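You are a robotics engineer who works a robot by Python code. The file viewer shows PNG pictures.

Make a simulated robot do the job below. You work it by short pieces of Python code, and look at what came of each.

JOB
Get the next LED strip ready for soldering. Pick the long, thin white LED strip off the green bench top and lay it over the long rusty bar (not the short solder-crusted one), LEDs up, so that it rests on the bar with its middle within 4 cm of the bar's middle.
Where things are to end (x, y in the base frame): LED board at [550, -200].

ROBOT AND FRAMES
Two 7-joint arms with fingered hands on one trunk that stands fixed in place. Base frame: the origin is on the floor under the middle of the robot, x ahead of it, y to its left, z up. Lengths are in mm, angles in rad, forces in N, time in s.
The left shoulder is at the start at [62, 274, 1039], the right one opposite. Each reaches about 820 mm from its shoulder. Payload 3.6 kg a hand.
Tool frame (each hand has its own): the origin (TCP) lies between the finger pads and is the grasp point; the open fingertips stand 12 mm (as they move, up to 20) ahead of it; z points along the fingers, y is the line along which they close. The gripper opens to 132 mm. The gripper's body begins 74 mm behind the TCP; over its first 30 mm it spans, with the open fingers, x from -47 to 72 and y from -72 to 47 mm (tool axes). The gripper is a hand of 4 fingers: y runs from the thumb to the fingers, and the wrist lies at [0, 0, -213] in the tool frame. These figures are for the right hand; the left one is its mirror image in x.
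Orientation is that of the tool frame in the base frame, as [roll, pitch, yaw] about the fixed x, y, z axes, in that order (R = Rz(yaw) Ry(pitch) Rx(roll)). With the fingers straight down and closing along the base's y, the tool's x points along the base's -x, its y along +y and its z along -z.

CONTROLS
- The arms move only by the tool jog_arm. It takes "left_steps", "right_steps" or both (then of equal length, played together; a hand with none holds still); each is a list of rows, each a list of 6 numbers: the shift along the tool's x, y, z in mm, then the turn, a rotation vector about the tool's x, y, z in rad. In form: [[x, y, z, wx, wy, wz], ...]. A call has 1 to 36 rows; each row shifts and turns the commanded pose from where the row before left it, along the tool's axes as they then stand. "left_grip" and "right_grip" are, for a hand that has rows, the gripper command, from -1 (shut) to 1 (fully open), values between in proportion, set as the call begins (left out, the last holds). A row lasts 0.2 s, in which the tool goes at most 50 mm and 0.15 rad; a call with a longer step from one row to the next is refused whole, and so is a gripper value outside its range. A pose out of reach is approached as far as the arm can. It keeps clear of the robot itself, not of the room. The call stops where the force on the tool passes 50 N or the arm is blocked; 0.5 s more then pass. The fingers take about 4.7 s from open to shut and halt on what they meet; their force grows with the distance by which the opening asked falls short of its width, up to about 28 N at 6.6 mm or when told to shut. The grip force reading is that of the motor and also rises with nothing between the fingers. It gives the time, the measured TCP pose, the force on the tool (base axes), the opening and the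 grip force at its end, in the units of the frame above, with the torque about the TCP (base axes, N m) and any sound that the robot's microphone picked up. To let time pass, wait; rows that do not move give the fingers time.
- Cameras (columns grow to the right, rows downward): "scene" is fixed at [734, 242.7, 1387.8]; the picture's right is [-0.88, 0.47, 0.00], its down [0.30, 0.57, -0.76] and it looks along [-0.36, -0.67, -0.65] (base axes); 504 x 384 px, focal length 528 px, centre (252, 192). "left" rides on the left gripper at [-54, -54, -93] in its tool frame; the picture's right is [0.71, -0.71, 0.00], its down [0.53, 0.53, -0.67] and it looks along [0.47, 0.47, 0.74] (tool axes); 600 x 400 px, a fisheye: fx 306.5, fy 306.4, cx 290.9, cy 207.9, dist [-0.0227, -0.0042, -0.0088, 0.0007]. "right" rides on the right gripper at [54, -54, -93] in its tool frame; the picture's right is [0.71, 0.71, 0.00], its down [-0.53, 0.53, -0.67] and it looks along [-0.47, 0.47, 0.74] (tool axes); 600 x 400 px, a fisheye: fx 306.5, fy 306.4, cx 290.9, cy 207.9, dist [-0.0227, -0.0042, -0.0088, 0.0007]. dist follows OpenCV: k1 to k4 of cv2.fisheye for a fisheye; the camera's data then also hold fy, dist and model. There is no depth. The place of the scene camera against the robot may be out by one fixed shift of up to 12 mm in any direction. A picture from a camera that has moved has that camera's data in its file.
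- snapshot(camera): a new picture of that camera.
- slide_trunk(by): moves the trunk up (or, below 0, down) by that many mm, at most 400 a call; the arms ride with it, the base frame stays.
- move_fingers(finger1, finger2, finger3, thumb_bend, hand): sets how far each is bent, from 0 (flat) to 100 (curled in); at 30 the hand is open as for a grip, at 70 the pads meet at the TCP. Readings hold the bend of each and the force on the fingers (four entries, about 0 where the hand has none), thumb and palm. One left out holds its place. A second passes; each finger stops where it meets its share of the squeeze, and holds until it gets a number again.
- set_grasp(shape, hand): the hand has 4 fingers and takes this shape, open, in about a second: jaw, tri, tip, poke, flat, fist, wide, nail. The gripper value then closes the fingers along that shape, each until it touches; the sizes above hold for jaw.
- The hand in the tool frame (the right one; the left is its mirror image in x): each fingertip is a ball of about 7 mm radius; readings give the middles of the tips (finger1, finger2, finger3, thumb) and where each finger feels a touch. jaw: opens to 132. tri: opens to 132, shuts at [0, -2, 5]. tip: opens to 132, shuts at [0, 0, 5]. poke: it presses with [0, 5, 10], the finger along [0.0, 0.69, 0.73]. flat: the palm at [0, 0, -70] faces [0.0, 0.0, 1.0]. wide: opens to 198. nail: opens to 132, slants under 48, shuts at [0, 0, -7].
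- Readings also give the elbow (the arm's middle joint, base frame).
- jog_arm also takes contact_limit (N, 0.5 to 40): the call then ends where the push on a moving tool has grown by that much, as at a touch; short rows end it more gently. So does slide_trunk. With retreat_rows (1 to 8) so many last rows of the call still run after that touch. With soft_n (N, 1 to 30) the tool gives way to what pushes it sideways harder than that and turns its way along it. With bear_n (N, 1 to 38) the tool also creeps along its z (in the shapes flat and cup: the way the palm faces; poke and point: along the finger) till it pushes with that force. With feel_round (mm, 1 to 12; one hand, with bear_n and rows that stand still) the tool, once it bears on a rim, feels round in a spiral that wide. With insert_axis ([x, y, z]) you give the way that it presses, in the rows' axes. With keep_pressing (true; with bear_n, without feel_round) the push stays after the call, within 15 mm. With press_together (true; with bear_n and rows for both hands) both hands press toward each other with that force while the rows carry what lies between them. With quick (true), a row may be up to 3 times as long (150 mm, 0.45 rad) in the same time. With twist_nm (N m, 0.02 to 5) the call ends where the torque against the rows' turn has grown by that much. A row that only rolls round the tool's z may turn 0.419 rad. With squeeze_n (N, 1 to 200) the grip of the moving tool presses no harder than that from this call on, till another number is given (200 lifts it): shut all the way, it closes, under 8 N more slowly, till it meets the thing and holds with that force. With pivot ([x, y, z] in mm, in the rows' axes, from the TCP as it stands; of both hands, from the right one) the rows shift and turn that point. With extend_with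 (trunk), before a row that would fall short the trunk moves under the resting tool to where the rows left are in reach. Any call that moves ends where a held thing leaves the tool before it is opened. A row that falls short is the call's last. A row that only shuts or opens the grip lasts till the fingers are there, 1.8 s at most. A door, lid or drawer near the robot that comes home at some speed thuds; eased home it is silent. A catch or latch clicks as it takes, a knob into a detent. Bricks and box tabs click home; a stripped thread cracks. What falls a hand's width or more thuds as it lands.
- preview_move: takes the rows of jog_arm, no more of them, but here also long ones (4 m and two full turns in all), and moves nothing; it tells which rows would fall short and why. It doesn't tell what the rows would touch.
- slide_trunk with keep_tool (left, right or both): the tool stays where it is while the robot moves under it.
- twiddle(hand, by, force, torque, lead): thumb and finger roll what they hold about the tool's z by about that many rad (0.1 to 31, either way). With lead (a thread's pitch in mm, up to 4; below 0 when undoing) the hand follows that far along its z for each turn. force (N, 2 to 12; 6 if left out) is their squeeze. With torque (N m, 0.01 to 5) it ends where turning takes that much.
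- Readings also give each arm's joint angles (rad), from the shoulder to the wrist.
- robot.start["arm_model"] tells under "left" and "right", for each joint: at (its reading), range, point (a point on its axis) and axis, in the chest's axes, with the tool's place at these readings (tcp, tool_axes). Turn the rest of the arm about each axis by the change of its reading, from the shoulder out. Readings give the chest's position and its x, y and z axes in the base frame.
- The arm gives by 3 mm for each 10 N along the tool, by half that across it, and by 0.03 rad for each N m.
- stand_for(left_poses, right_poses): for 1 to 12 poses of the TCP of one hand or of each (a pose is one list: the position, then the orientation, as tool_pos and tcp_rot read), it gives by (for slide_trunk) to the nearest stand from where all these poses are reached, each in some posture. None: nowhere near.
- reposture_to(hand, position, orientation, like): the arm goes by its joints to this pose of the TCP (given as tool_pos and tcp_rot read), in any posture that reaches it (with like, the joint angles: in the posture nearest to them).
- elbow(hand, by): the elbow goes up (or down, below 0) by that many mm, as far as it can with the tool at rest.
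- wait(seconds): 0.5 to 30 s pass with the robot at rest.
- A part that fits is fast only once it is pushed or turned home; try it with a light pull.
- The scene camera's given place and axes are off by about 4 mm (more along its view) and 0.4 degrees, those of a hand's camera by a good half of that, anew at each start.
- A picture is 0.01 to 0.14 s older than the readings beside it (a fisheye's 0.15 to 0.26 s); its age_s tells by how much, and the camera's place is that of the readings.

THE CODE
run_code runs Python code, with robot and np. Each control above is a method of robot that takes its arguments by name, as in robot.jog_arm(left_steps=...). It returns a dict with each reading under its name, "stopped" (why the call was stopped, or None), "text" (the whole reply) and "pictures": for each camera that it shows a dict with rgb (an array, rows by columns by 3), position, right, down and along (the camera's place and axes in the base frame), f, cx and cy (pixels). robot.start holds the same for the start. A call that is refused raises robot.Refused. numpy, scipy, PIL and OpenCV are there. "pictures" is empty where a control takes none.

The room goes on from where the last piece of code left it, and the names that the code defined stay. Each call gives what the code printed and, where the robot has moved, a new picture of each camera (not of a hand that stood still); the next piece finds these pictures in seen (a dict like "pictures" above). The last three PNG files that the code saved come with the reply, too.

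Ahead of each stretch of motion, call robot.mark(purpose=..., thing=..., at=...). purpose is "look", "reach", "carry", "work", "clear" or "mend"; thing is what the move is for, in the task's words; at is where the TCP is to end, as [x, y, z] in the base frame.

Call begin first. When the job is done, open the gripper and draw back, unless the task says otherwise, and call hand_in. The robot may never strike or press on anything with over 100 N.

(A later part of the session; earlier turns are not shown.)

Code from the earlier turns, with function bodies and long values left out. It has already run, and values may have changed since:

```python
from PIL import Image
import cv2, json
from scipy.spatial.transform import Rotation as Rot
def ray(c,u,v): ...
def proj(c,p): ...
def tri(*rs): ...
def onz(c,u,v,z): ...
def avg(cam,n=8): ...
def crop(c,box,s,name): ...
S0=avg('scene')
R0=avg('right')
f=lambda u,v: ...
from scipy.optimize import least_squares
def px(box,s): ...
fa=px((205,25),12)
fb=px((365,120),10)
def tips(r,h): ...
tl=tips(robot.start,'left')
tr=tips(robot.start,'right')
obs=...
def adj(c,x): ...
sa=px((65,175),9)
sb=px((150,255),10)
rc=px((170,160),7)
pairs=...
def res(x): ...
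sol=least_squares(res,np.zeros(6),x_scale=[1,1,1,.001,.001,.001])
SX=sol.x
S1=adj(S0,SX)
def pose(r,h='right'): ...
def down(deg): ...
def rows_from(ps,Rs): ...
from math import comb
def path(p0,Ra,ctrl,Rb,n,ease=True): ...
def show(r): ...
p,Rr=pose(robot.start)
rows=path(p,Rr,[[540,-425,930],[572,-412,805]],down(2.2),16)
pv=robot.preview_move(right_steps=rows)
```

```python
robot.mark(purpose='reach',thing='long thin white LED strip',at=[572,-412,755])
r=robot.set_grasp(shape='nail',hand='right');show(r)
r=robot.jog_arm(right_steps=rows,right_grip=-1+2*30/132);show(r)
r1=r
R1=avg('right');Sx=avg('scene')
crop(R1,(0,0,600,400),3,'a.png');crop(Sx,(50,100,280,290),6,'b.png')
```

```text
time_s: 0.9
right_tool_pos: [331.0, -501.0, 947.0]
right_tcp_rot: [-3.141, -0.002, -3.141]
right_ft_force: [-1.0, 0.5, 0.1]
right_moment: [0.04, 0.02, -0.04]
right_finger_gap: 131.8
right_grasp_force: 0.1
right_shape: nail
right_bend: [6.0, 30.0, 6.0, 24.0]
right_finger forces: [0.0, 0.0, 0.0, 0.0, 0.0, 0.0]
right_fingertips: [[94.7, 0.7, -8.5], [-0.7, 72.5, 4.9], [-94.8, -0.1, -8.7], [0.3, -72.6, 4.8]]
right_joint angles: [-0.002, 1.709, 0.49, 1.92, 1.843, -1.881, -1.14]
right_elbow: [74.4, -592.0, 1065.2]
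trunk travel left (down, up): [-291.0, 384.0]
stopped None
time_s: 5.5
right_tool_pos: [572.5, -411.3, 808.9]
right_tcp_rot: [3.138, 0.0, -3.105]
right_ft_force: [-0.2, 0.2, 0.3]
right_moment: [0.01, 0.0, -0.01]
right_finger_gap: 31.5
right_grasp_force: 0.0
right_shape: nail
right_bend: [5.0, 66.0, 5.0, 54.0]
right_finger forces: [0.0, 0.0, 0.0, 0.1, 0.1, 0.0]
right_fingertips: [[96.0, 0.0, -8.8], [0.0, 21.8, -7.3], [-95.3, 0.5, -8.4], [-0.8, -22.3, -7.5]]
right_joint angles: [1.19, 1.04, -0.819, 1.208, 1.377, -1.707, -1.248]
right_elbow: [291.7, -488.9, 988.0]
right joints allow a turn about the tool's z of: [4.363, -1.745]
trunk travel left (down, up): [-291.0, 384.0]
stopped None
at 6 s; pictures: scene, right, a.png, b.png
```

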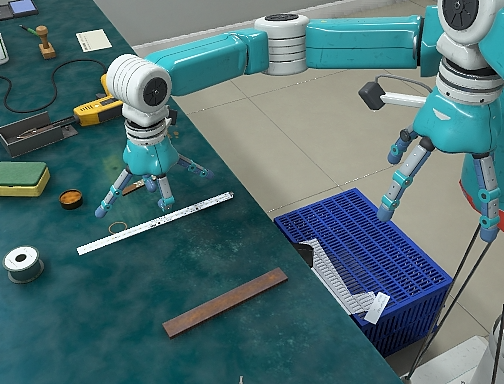

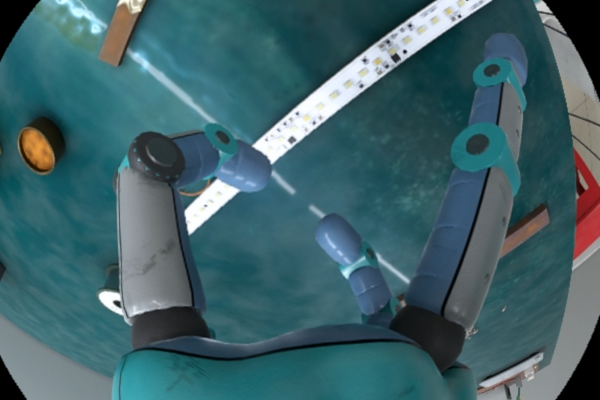

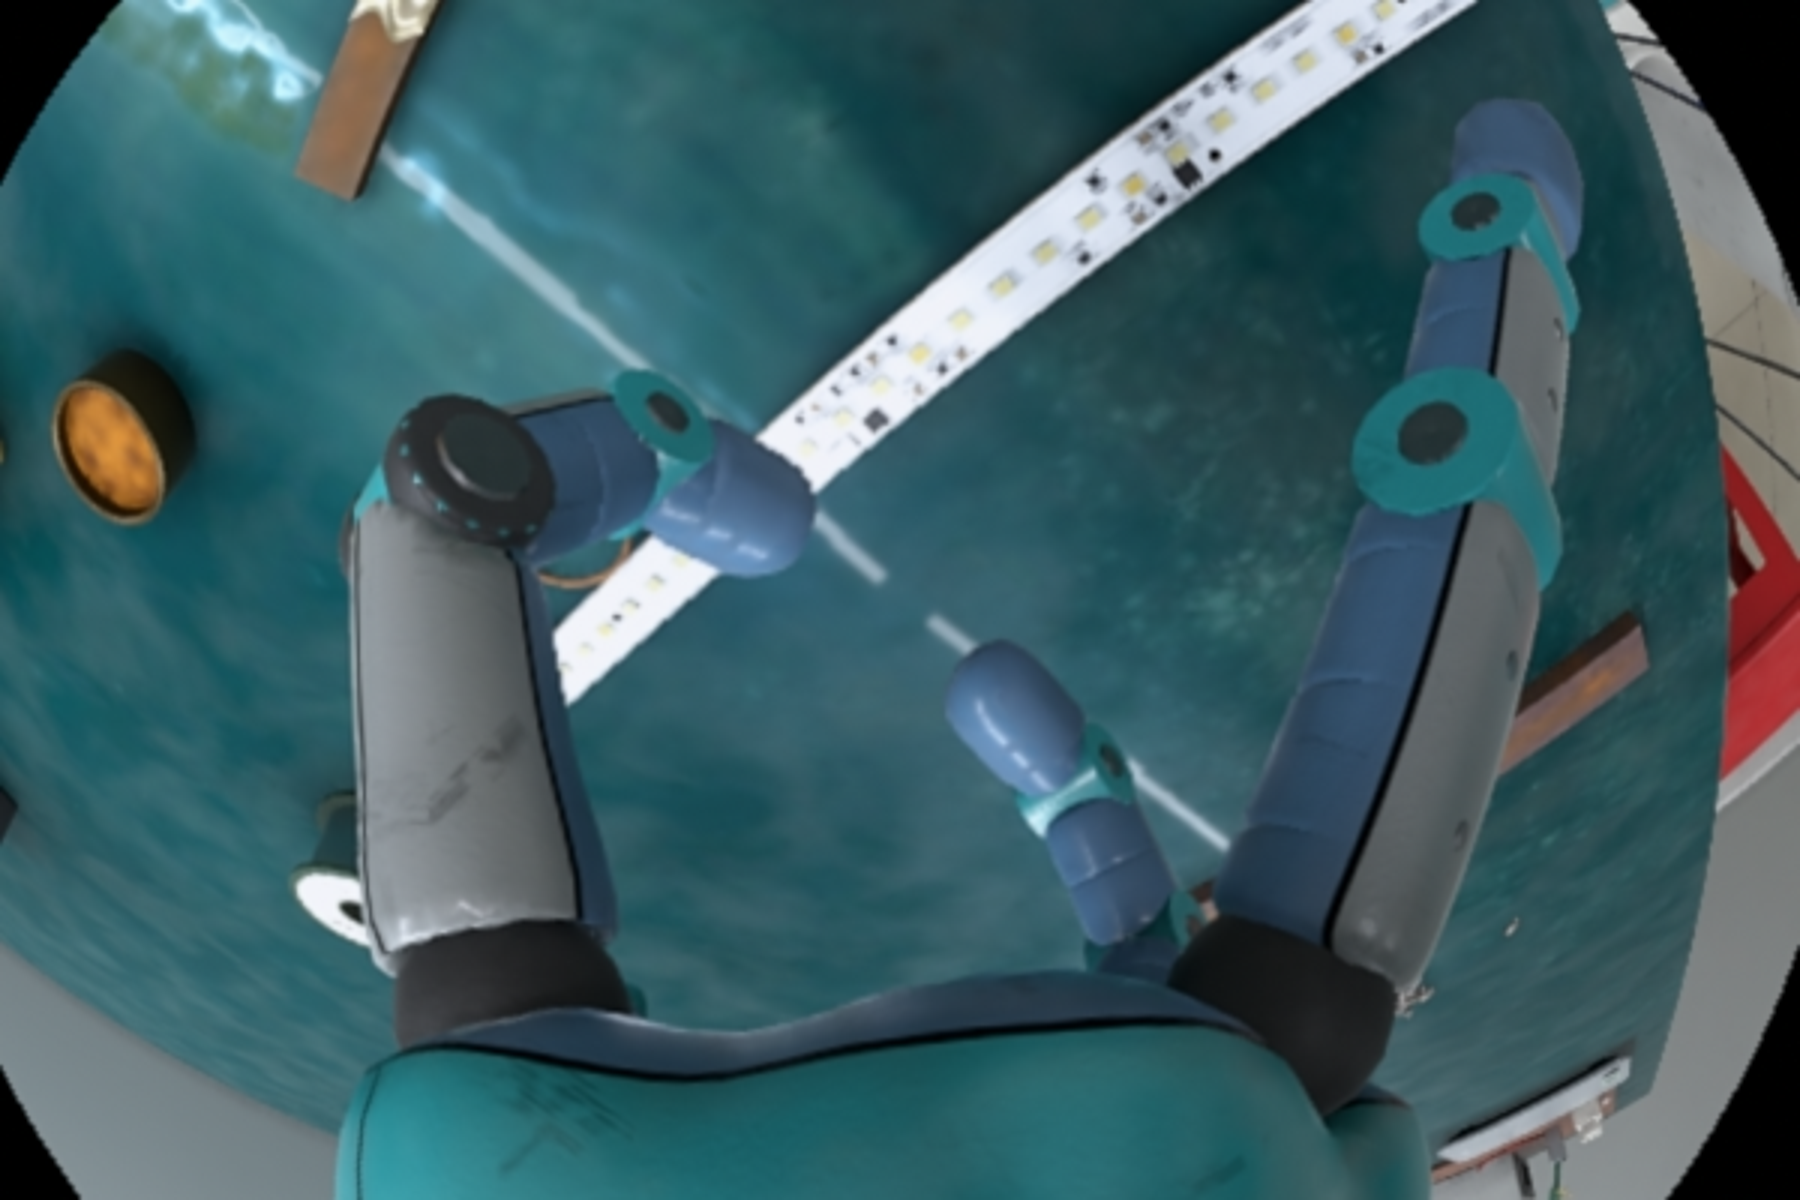

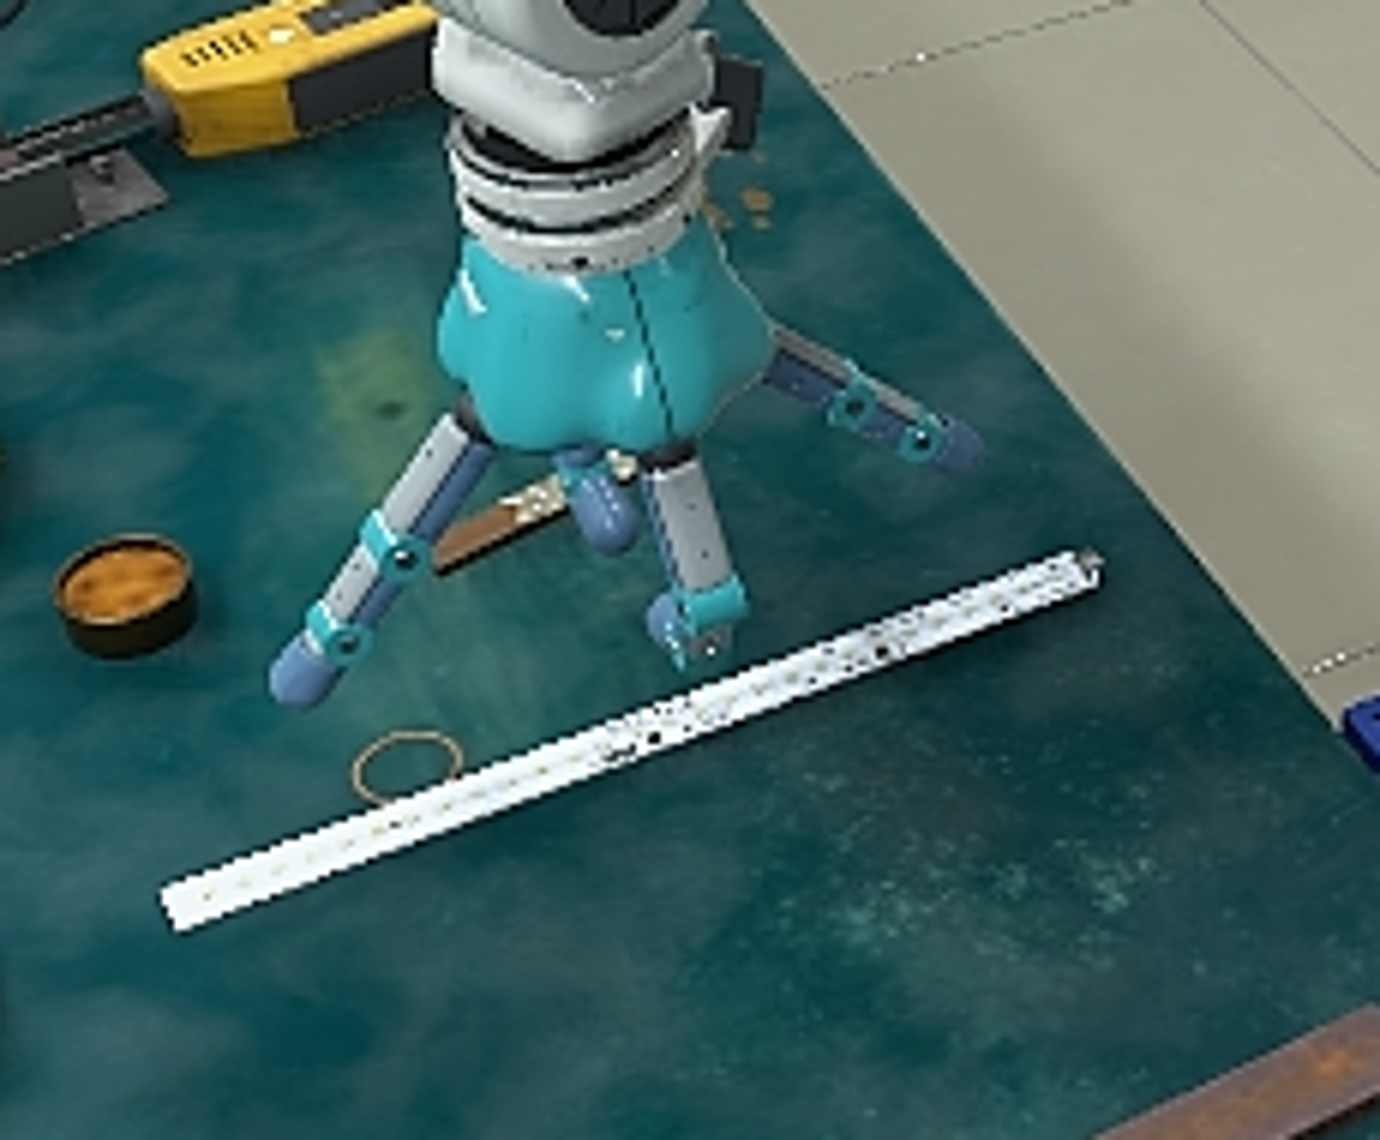

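```python
print({k:v for k,v in R1.items() if k!='rgb'})
for n,u in [('chip1',(1186,174)),('chip2',(876,420))]:
    a,b=pairs[n]
    print(n,tri(ray(S1,*a),ray(R1,*f(*u))),tri(ray(R0,*b),ray(R1,*f(*u))))
print('shortbar',tri(ray(S1,*sa(490,152)),ray(R1,*f(296,177))),tri(ray(S1,*sa(523,181)),ray(R1,*f(352,200))))
print('bar near-',tri(ray(S1,*sb(1285,120)),ray(R1,*f(1641,622))),tri(ray(S1,*sb(1381,226)),ray(R1,*f(1648,664))))
print('tips in R1',(proj(R1,tips(r1,'right'))+.5)*3)
print('tips in S',(proj(S1,tips(r1,'right'))+.5-[50,100])*6)
def ortho(c,z,x0,x1,y0,y1,s):
    xs=np.arange(x0,x1,1/s);ys=np.arange(y1,y0,-1/s)
    X,Y=np.meshgrid(xs,ys);uv=proj(c,np.stack([X,Y,np.full_like(X,z)],-1)).astype(np.float32)
    return cv2.remap(c['rgb'],uv[...,0],uv[...,1],cv2.INTER_CUBIC),xs,ys
o,xs,ys=ortho(R1,756,420,730,-450,-380,5)
o2,_,_=ortho(S1,756,420,730,-450,-380,5)
o3,_,_=ortho(R0,756,420,730,-450,-380,5)
Image.fromarray(np.vstack([o,o2,o3])).save('a.png')
for x in (480,495,520,535,550,565,580,590,650,670):
    out=[]
    for oo in (o,o2,o3):
        i=np.argmin(abs(xs-x));w=np.where(oo[:,i-5:i+6,0].mean(1)>150)[0]
        out.append((round(ys[w[0]],1),round(ys[w[-1]],1),round((ys[w[0]]+ys[w[-1]])/2,1)) if len(w) else None)
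    print(x,[None if a is None else tuple(map(float,a)) for a in out])
crop(R1,(190,100,400,300),7,'b.png')
```

```text
{'position': array([ 521.7, -467.9,  901.2]), 'right': array([-0.73,  0.68,  0.  ]), 'down': array([0.5 , 0.54, 0.67]), 'along': array([ 0.46,  0.49, -0.74]), 'f': 306.5, 'cx': 290.9, 'cy': 207.9, 'fy': 306.4, 'dist': array([-0.02, -0.  , -0.01,  0.  ]), 'model': 'fisheye', 'age_s': 0.209}
chip1 (array([ 505.49, -410.01,  757.88]), [1.446535005724565, 1.446535005724623]) (array([ 506.38, -408.2 ,  752.8 ]), [0.12733208540014093, 0.12733208540019003])
chip2 (array([ 575.77, -408.05,  756.98]), [0.7819011402589263, 0.7819011402588667]) (array([ 578.64, -405.73,  751.41]), [0.25553069976639087, 0.2555306997663679])
shortbar (array([ 610.91, -518.89,  758.33]), [0.9236355774700968, 0.9236355774701906]) (array([ 607.67, -506.51,  758.39]), [0.6302286842968603, 0.6302286842967814])
bar near- (array([ 447.  , -224.38,  758.39]), [0.7540898347536421, 0.7540898347537004]) (array([ 445.27, -198.97,  758.15]), [1.2441736673738555, 1.2441736673738175])
tips in R1 [[1529.35  152.43]
 [ 996.13  704.91]
 [ 524.32  892.51]
 [ 742.06  521.7 ]]
tips in S [[948.3  454.76]
 [664.21 615.1 ]
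 [292.72 687.26]
 [600.08 525.06]]
480 [(-406.4, -422.0, -414.2), (-407.6, -425.0, -416.3), (-405.6, -421.8, -413.7)]
495 [(-406.2, -421.6, -413.9), (-406.6, -424.0, -415.3), (-405.4, -421.8, -413.6)]
520 [(-405.8, -421.2, -413.5), (-405.8, -422.6, -414.2), (-404.8, -421.4, -413.1)]
535 [(-405.4, -421.0, -413.2), (-405.4, -422.0, -413.7), (-404.6, -421.2, -412.9)]
550 [(-405.2, -420.8, -413.0), (-404.4, -421.6, -413.0), (-404.4, -420.6, -412.5)]
565 [(-405.0, -420.6, -412.8), (-403.8, -421.0, -412.4), (-404.4, -420.8, -412.6)]
580 [(-404.6, -420.4, -412.5), (-403.4, -420.2, -411.8), (-404.6, -420.0, -412.3)]
590 [(-404.6, -420.2, -412.4), (-403.2, -420.2, -411.7), (-403.8, -420.4, -412.1)]
650 [(-403.4, -419.2, -411.3), (-400.8, -419.4, -410.1), (-412.4, -416.8, -414.6)]
670 [(-403.0, -414.6, -408.8), (-400.8, -416.8, -408.8), None]
at 6 s; pictures: a.png, b.png
```

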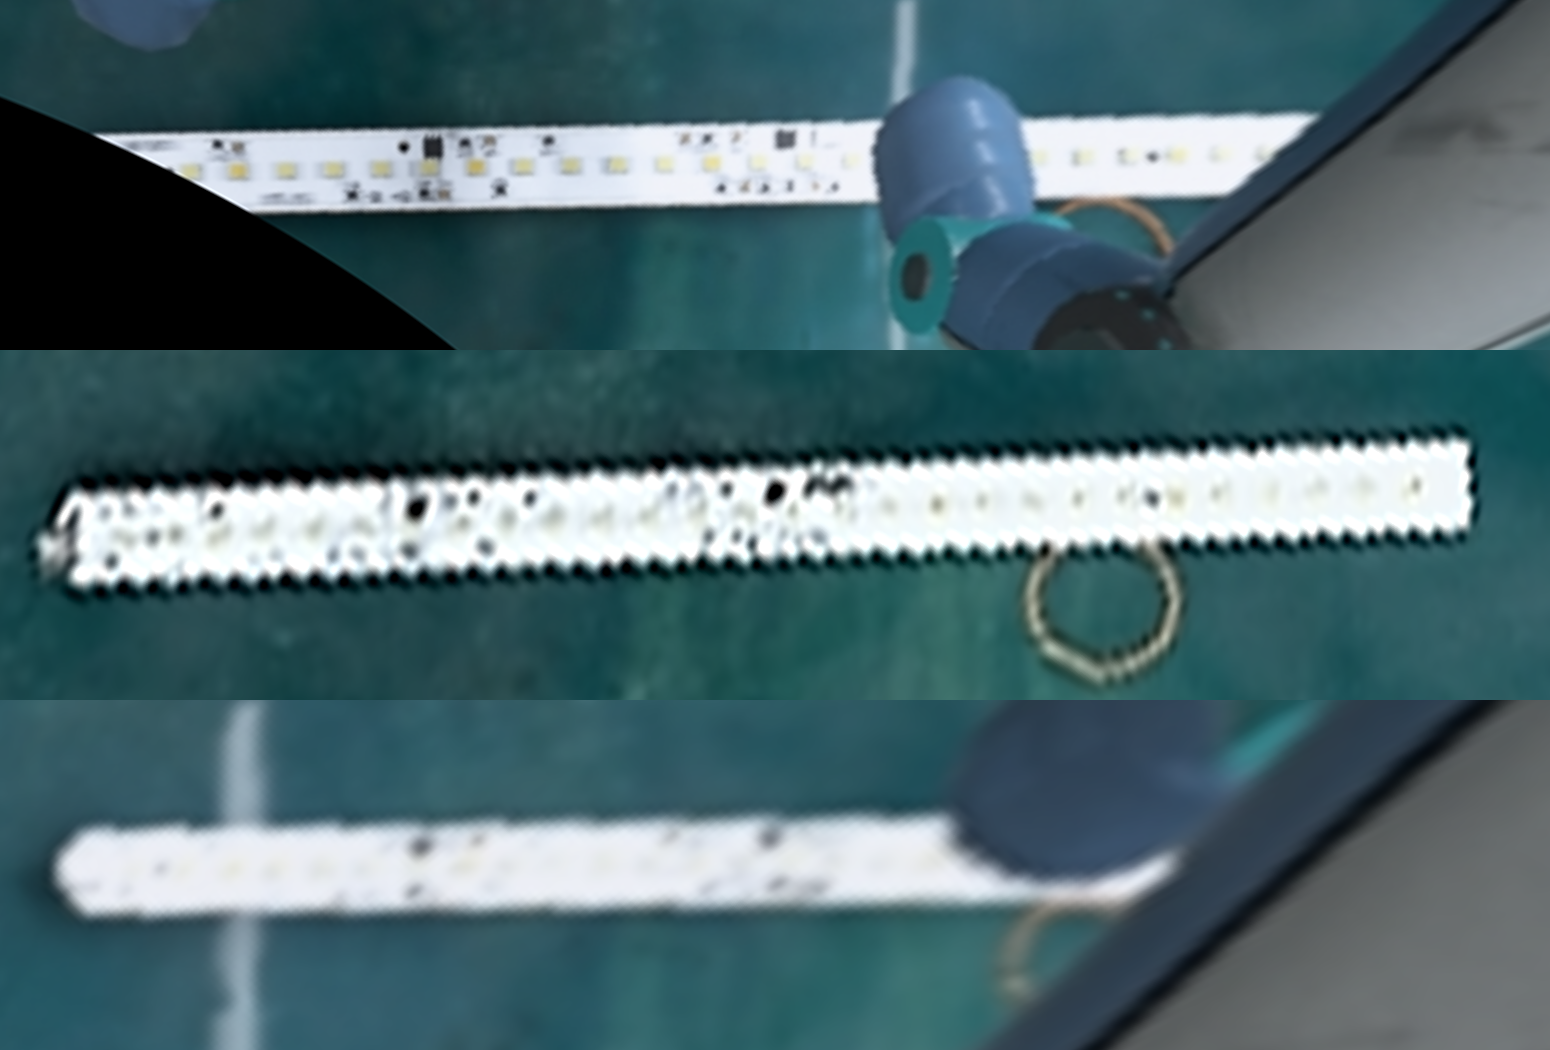

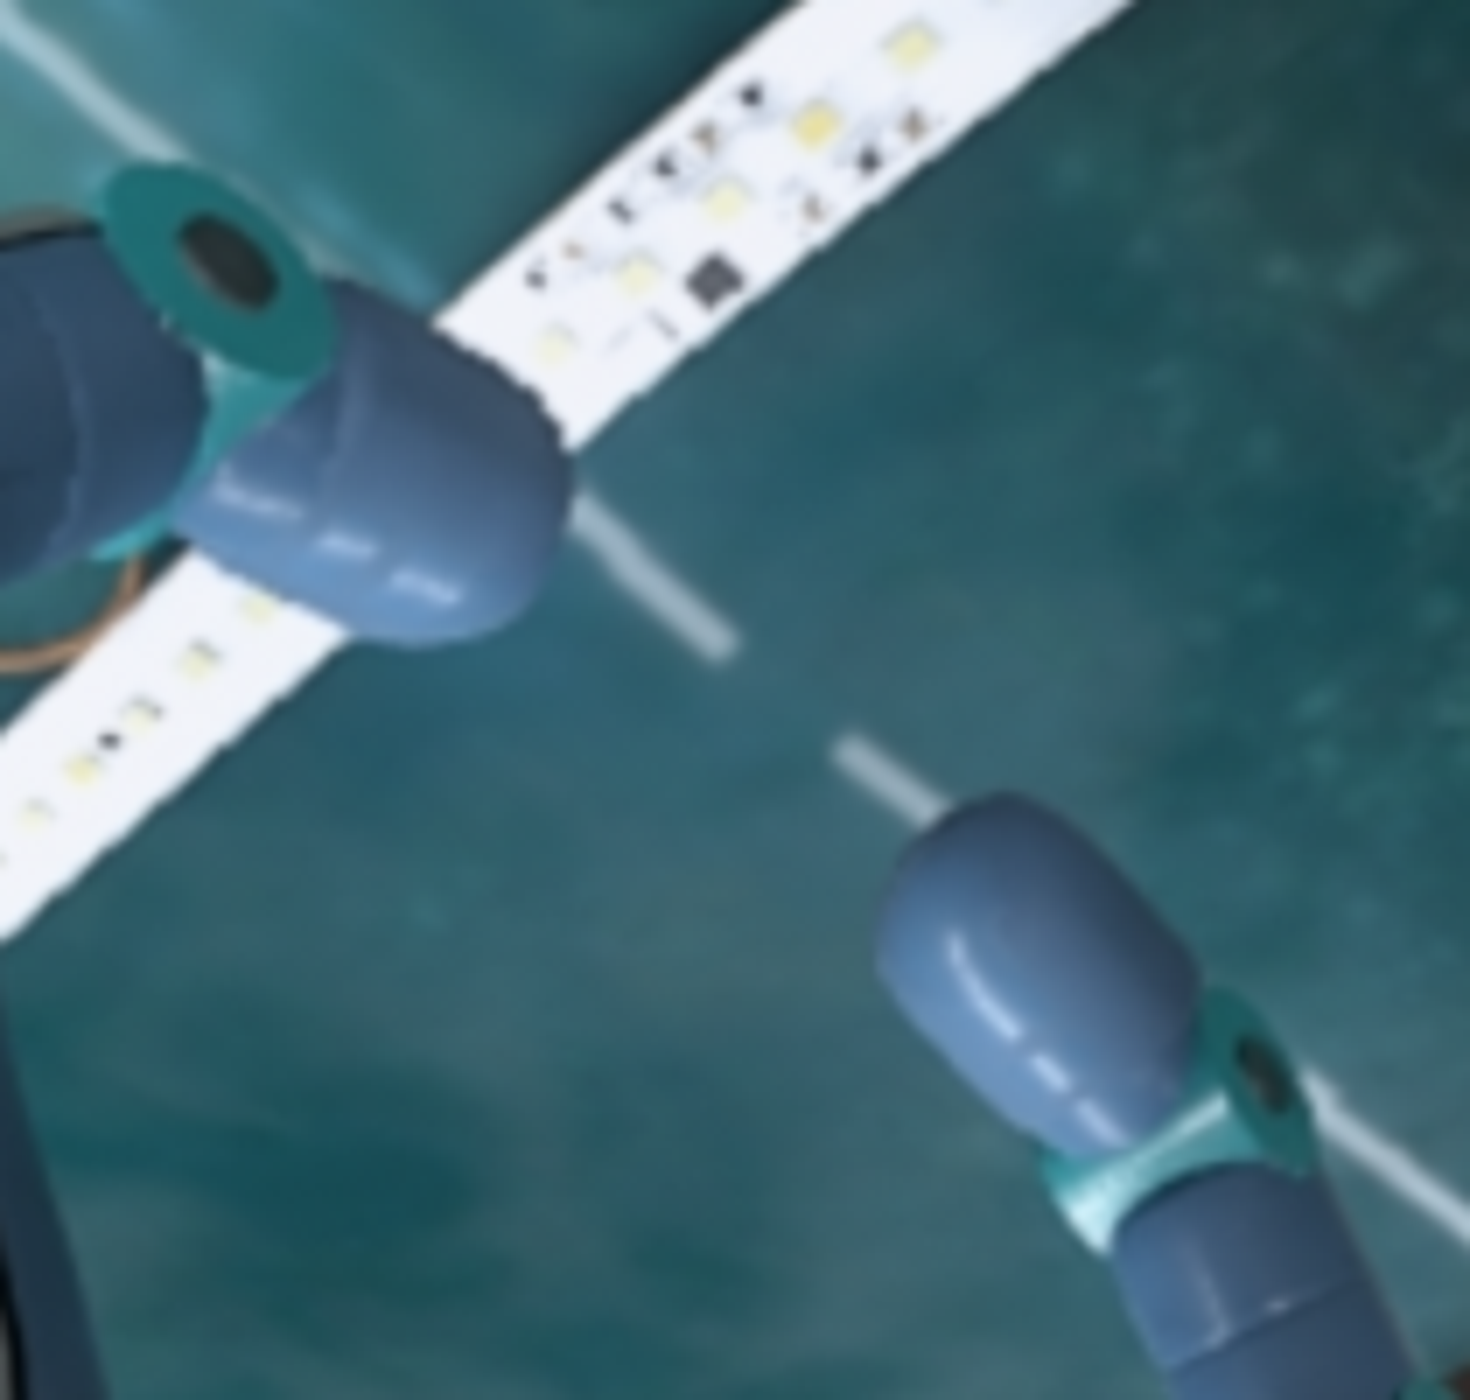

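```python
pv=robot.preview_move(right_steps=[[0,0,10,0,0,0]]);print(pv['text']);print(tips(r1,'right'))
s=robot.snapshot(camera='right');print(s['text'])
crop(R0,(260,160,305,200),25,'a.png')
```

```text
every row is in reach
right fingertips at the last pose, as now bent (base frame): [[477.0, -416.0, 806.0], [572.0, -391.0, 804.0], [669.0, -409.0, 806.0], [573.0, -435.0, 804.0]]
[[ 476.57 -414.84  817.7 ]
 [ 571.7  -389.54  816.28]
 [ 667.72 -407.34  817.3 ]
 [ 574.12 -433.58  816.32]]
taken
at 6 s; pictures: scene, a.png
```

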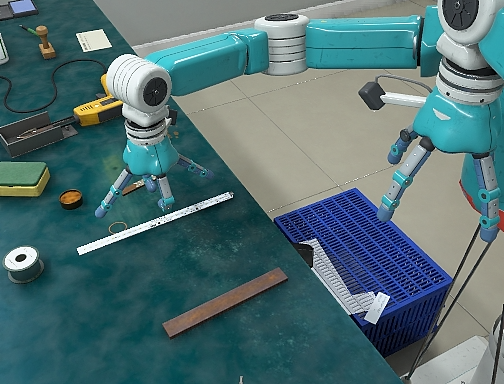

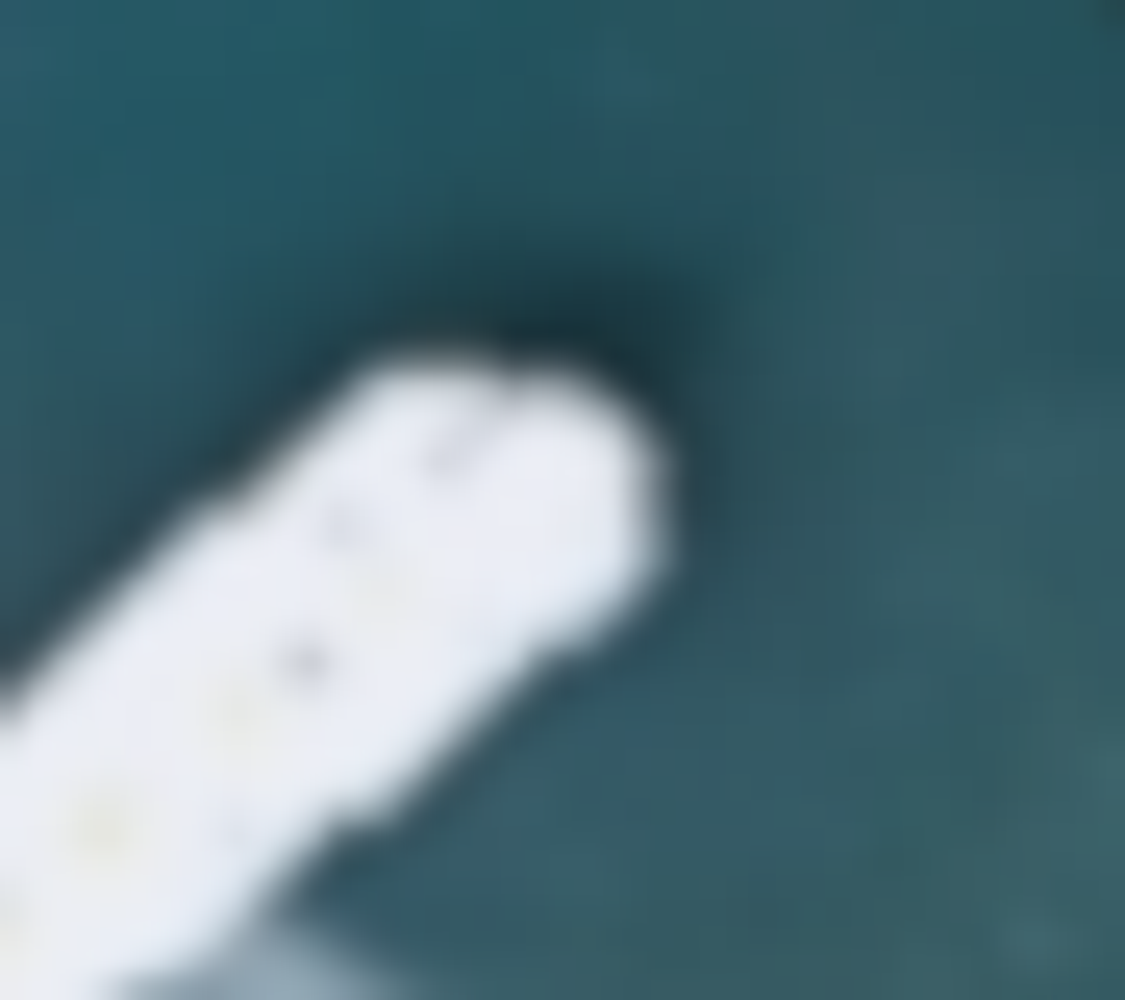

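```python
def camR(c): return Rot.from_matrix(np.stack([c['right'],c['down'],c['along']],1))
p0,Q0=pose(robot.start)
Tc=Q0.inv()*camR(R0); tc=Q0.inv().apply(R0['position']-p0)
def now(c=None):
    c=c or robot.snapshot(camera='right')['pictures']['right']
    Q=camR(c)*Tc.inv(); return c['position']-Q.apply(tc),Q
p,Q=now();print(p,Q.as_euler('xyz')*1000)
QG=Rot.from_euler('y',np.radians(0.7))*down(1.3)
print('finger1 side',QG.apply([95,0,0]))
r=robot.jog_arm(right_steps=path(p,Q,[[571,-412.4,760]],QG,6),right_grip=-1+2*26/132);show(r)
R2=avg('right');print(now(R2)[0])
crop(R2,(150,50,600,350),4,'a.png')
```

```text
[ 571.75 -412.62  807.15] [ 3139.1     -0.33 -3104.06]
finger1 side [-94.97  -2.16   1.16]
time_s: 7.1
right_tool_pos: [571.2, -411.9, 759.3]
right_tcp_rot: [3.142, -0.005, -3.114]
right_ft_force: [-0.2, 0.4, 0.3]
right_moment: [-0.03, 0.01, -0.05]
right_finger_gap: 25.5
right_grasp_force: 0.0
right_shape: nail
right_bend: [5.0, 68.0, 6.0, 56.0]
right_finger forces: [0.1, 0.0, 0.0, 0.0, 0.0, 0.1]
right_fingertips: [[96.0, 0.0, -8.8], [-0.1, 18.6, -6.7], [-95.0, -0.1, -7.7], [-0.1, -19.9, -7.1]]
right_joint angles: [1.121, 1.005, -0.836, 1.189, 1.337, -1.628, -1.248]
right_elbow: [290.6, -482.2, 966.8]
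right joints allow a turn about the tool's z of: [4.363, -1.745]
trunk travel left (down, up): [-291.0, 384.0]
stopped None
[ 569.6  -412.72  759.5 ]
at 7 s; pictures: scene, right, a.png
```

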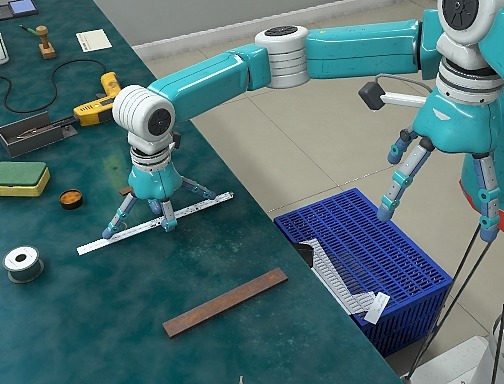

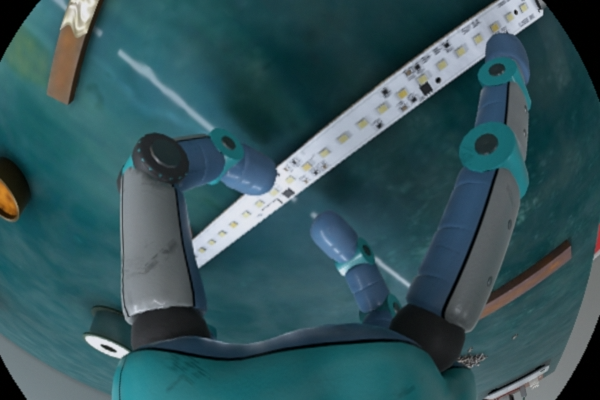

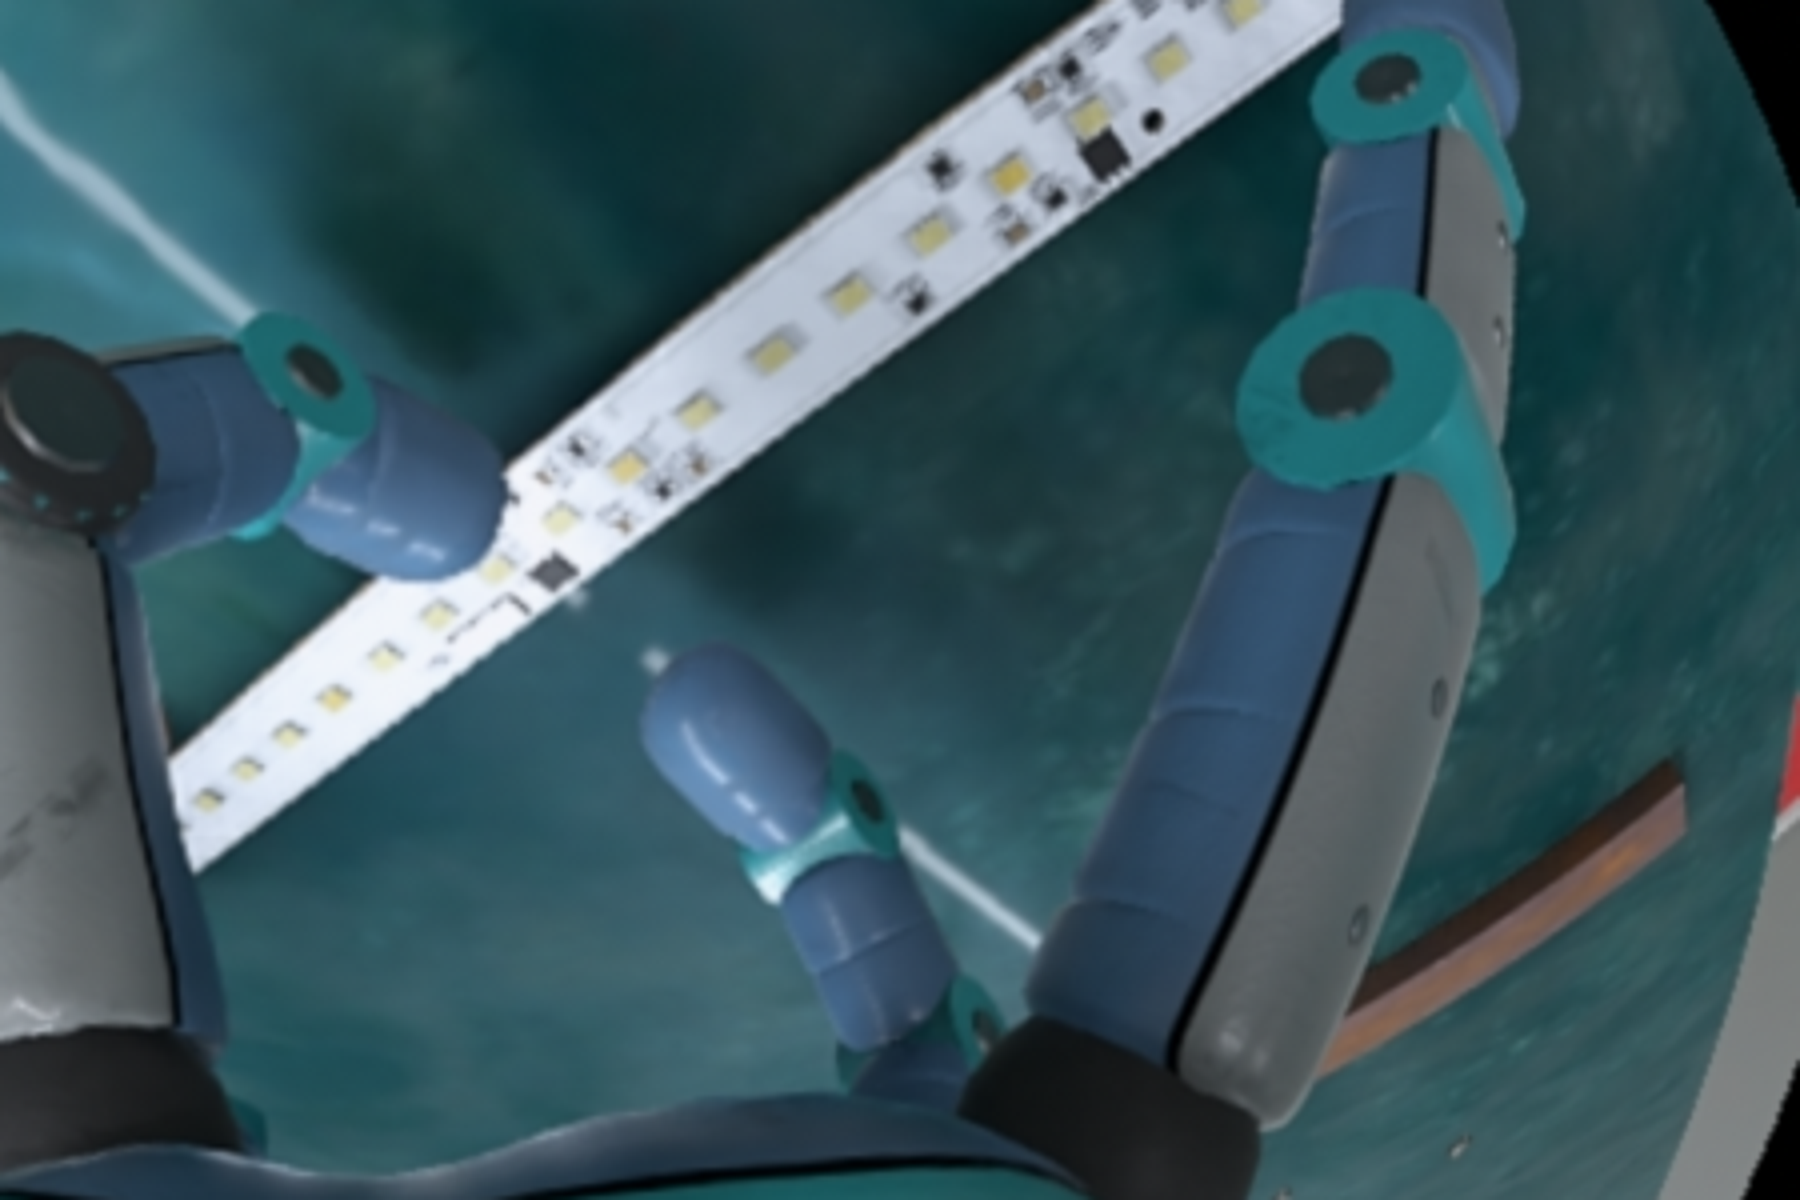

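```python
g=px((150,50),4)
for n,u1,u2 in [('chip1',(1186,174),(1104,157)),('chip2',(876,420),(553,572)),('hole',(1214,156),(1153,121)),('led',(1133,185),(1010,175)),('led2',(920,354),(627,467))]:
    print(n,tri(ray(R1,*f(*u1)),ray(R2,*g(*u2))))
    if n in pairs: print('   ',tri(ray(S1,*pairs[n][0]),ray(R2,*g(*u2))),tri(ray(R0,*pairs[n][1]),ray(R2,*g(*u2))))
for z in (753,756):
  for c in (R1,R2):
    o,xs,ys=ortho(c,z,420,730,-450,-380,5);out=[]
    for x in (490,520,550,620):
        i=np.argmin(abs(xs-x));w=np.where(o[:,i-5:i+6,0].mean(1)>130)[0]
        out.append((float(round(ys[w[0]],1)),float(round(ys[w[-1]],1))))
    print(z,out)
print((proj(R2,tips(r,'right'))+.5-[150,50])*4,tips(r,'right'))
crop(R2,(470,0,570,70),12,'a.png')
```

```text
chip1 (array([ 505.24, -404.92,  744.17]), [0.2637549211927045, 0.2637549211926315])
    (array([ 505.07, -411.46,  756.39]), [1.5616278951969864, 1.5616278951971836]) (array([ 506.12, -408.9 ,  752.72]), [0.7879530928347085, 0.7879530928346502])
chip2 (array([ 582.4 , -402.25,  741.91]), [0.2223523559805347, 0.22235235598050707])
    (array([ 574.87, -409.88,  755.02]), [0.3419689213561689, 0.3419689213564603]) (array([ 577.38, -406.96,  751.97]), [1.1029278329144463, 1.1029278329143324])
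hole (array([ 498.55, -404.19,  742.84]), [0.4334106065309988, 0.4334106065309504])
led (array([ 514.33, -408.  ,  741.4 ]), [0.22991450308873554, 0.22991450308855363])
led2 (array([ 566.67, -406.85,  740.85]), [0.18300236583167048, 0.18300236583148977])
753 [(-404.8, -421.0), (-404.4, -420.4), (-403.8, -420.0), (-409.2, -411.0)]
753 [(-407.0, -422.4), (-406.6, -422.2), (-406.2, -421.6), (-405.2, -420.8)]
756 [(-406.2, -422.0), (-405.6, -421.4), (-405.0, -421.0), (-420.0, -421.2)]
756 [(-408.8, -423.8), (-408.4, -423.4), (-408.0, -423.0), (-407.0, -422.0)]
[[1415.82   -5.39]
 [ 696.18  708.58]
 [  95.    973.92]
 [ 407.76  493.34]] [[ 475.28 -414.54  768.58]
 [ 570.82 -393.3   765.99]
 [ 666.2  -409.37  766.52]
 [ 571.88 -431.79  766.41]]
at 7 s; pictures: a.png
```

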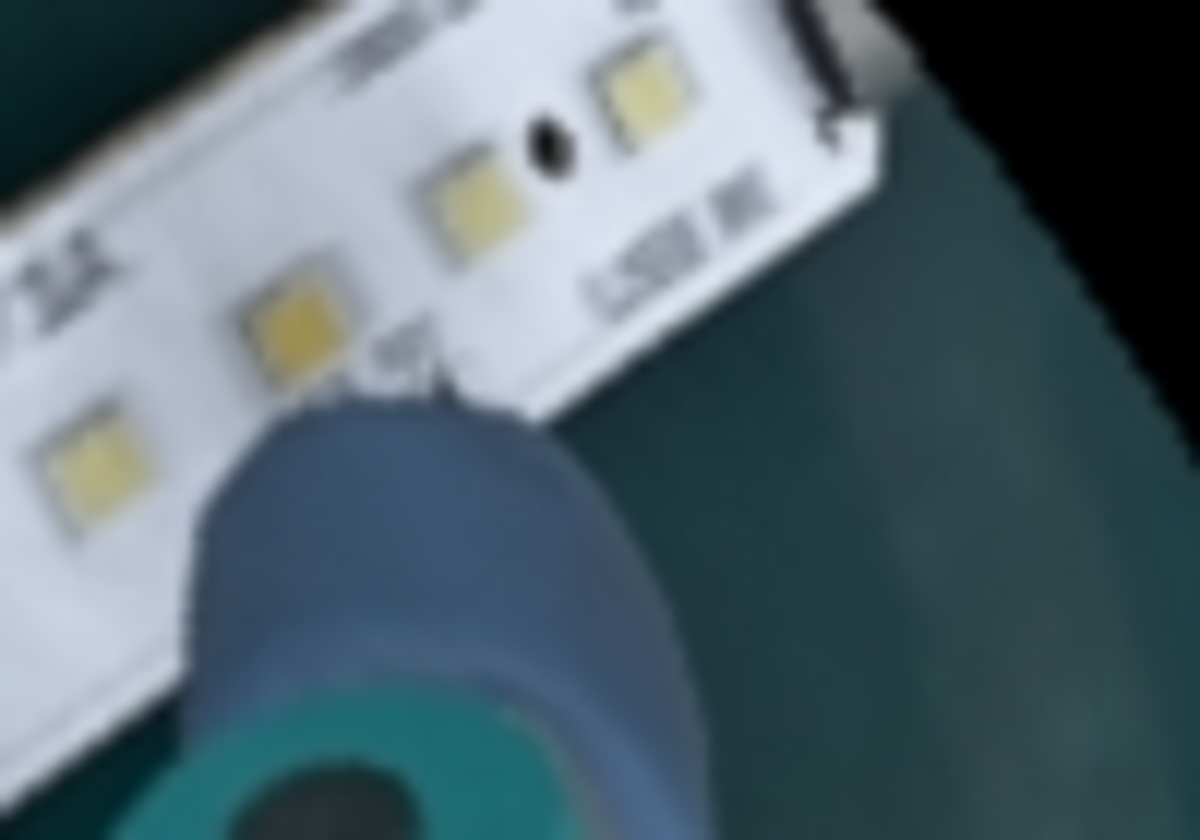

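```python
Z=[0.]*6
r=robot.jog_arm(right_steps=[Z]*4,bear_n=3);show(r);r3=r
R3=avg('right');print(now(R3)[0])
crop(R3,(150,0,600,300),4,'a.png')
```

```text
time_s: 8.2
right_tool_pos: [571.5, -412.0, 755.0]
right_tcp_rot: [3.142, -0.005, -3.114]
right_ft_force: [0.6, -0.1, 0.7]
right_mean force: [0.06, -0.09, 0.12]
right_moment: [0.02, 0.0, -0.02]
right_finger_gap: 25.5
right_grasp_force: 0.1
right_shape: nail
right_bend: [5.0, 68.0, 6.0, 56.0]
right_finger forces: [0.0, 0.0, 0.0, 0.0, 0.0, 0.0]
right_fingertips: [[96.0, 0.0, -8.8], [-0.1, 18.6, -6.7], [-95.0, -0.1, -7.7], [-0.1, -19.9, -7.1]]
right_joint angles: [1.115, 1.0, -0.838, 1.187, 1.333, -1.62, -1.25]
right_elbow: [289.9, -483.5, 962.9]
right joints allow a turn about the tool's z of: [4.538, -1.745]
trunk travel left (down, up): [-291.0, 384.0]
stopped None
[ 570.64 -411.89  753.93]
at 8 s; pictures: scene, right, a.png
```

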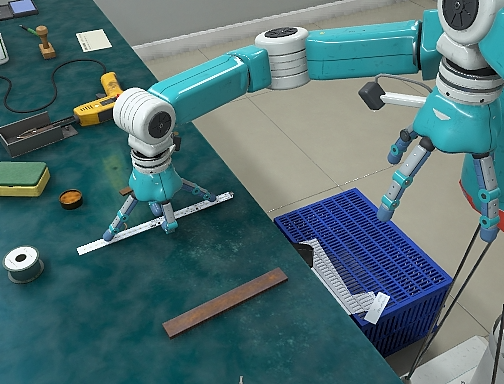

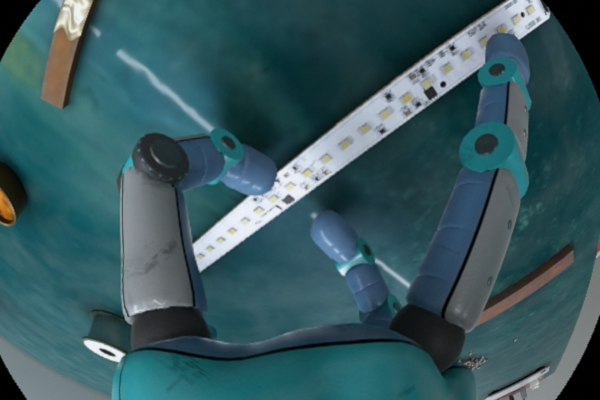

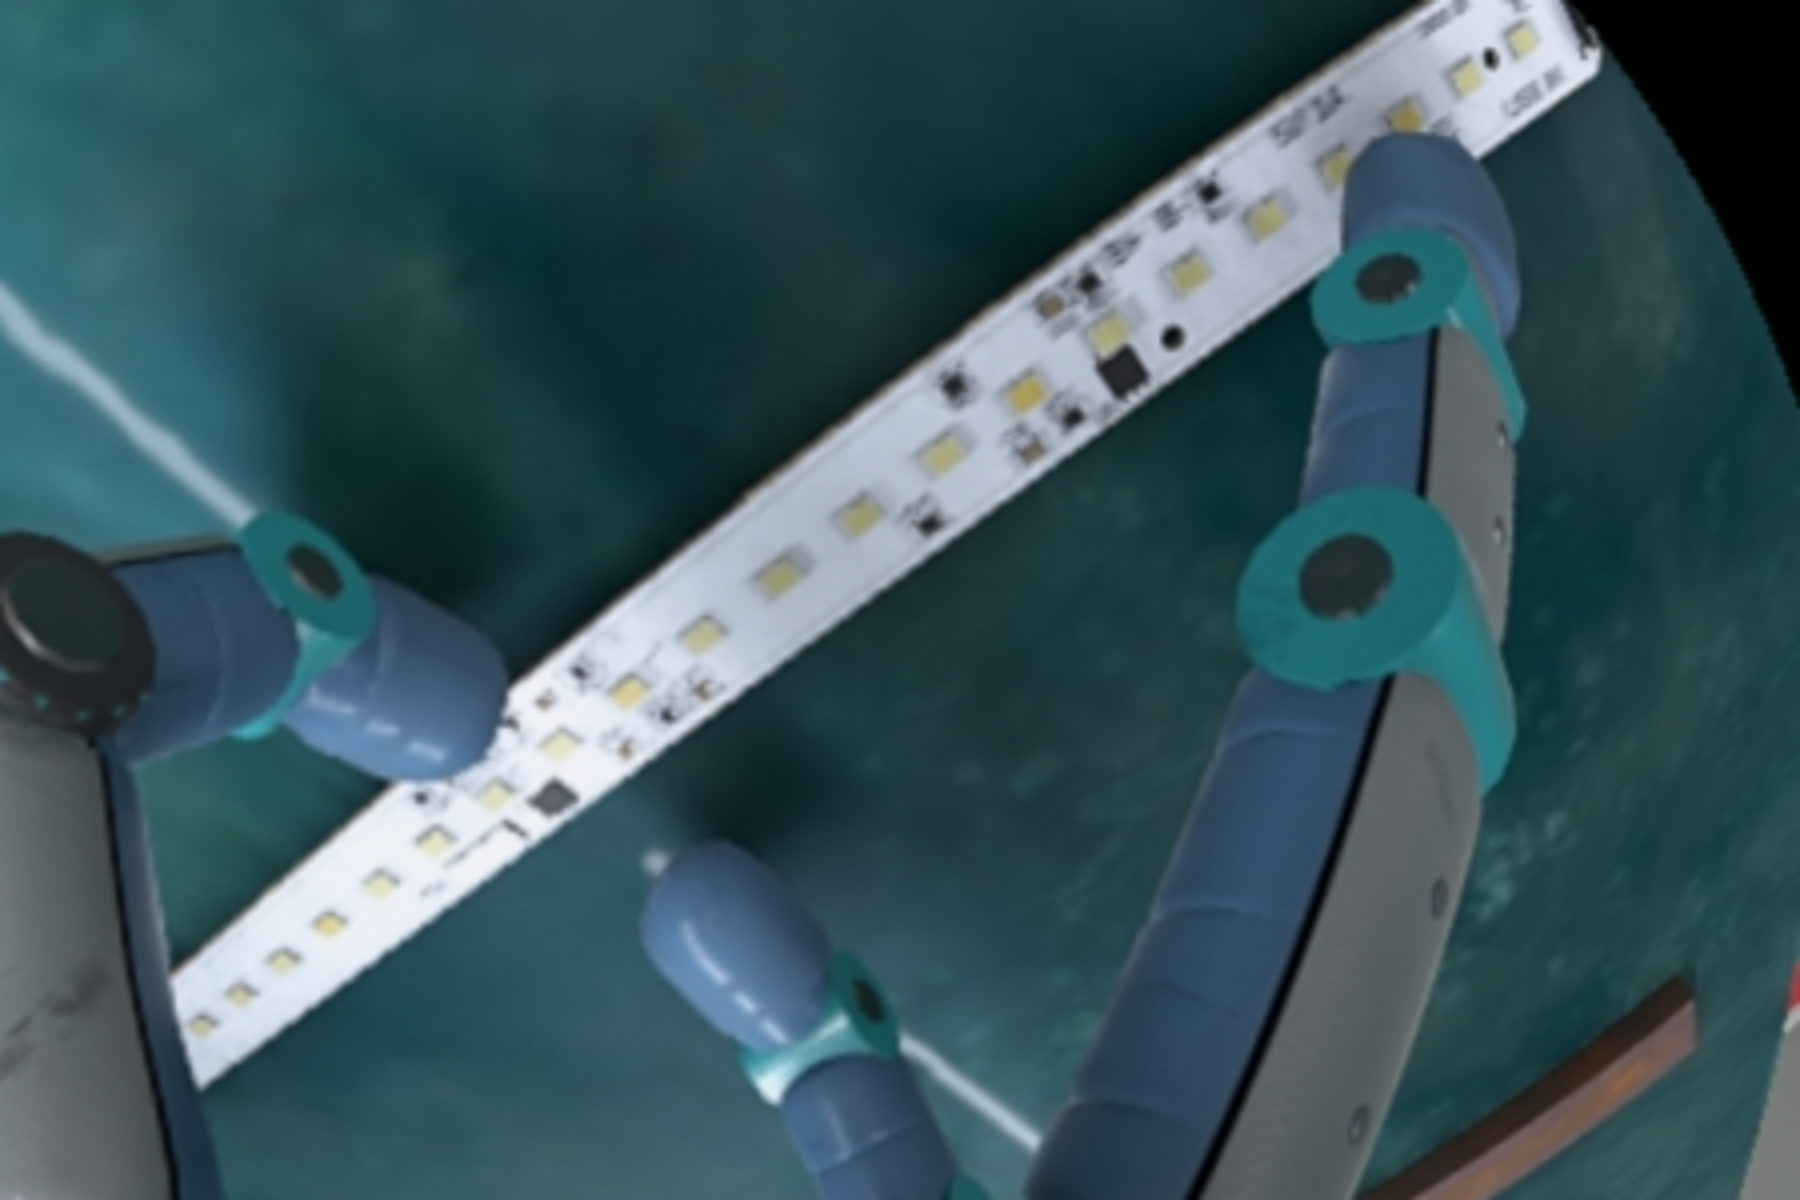

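```python
robot.mark(purpose='reach',thing='long thin white LED strip',at=[571,-412,749])
r=robot.jog_arm(right_steps=[Z]*8,bear_n=3);show(r);r4=r
R4=avg('right');print(now(R4)[0])
crop(R4,(150,0,600,300),4,'a.png')
```

```text
time_s: 10.3
right_tool_pos: [571.6, -412.7, 750.3]
right_tcp_rot: [-3.141, -0.006, -3.114]
right_ft_force: [0.7, 0.8, 3.2]
right_mean force: [0.17, -0.17, 1.68]
right_moment: [0.01, 0.18, 0.02]
right_finger_gap: 26.0
right_grasp_force: 0.1
right_shape: nail
right_bend: [3.0, 68.0, 4.0, 56.0]
right_finger forces: [2.4, 0.0, 0.4, 0.1, 0.0, 0.1]
right_fingertips: [[96.9, 0.4, -9.6], [-0.1, 18.6, -6.7], [-95.8, 0.0, -9.3], [-0.1, -19.9, -7.1]]
right_touch: [[96.3, 0.2, -5.5], -, [-95.4, -0.4, -3.2], -]
right_joint angles: [1.11, 0.995, -0.84, 1.176, 1.33, -1.614, -1.255]
right_elbow: [289.1, -483.3, 961.3]
right joints allow a turn about the tool's z of: [4.363, -1.745]
trunk travel left (down, up): [-291.0, 384.0]
stopped None
[ 569.99 -412.53  750.08]
at 11 s; pictures: scene, right, a.png
```

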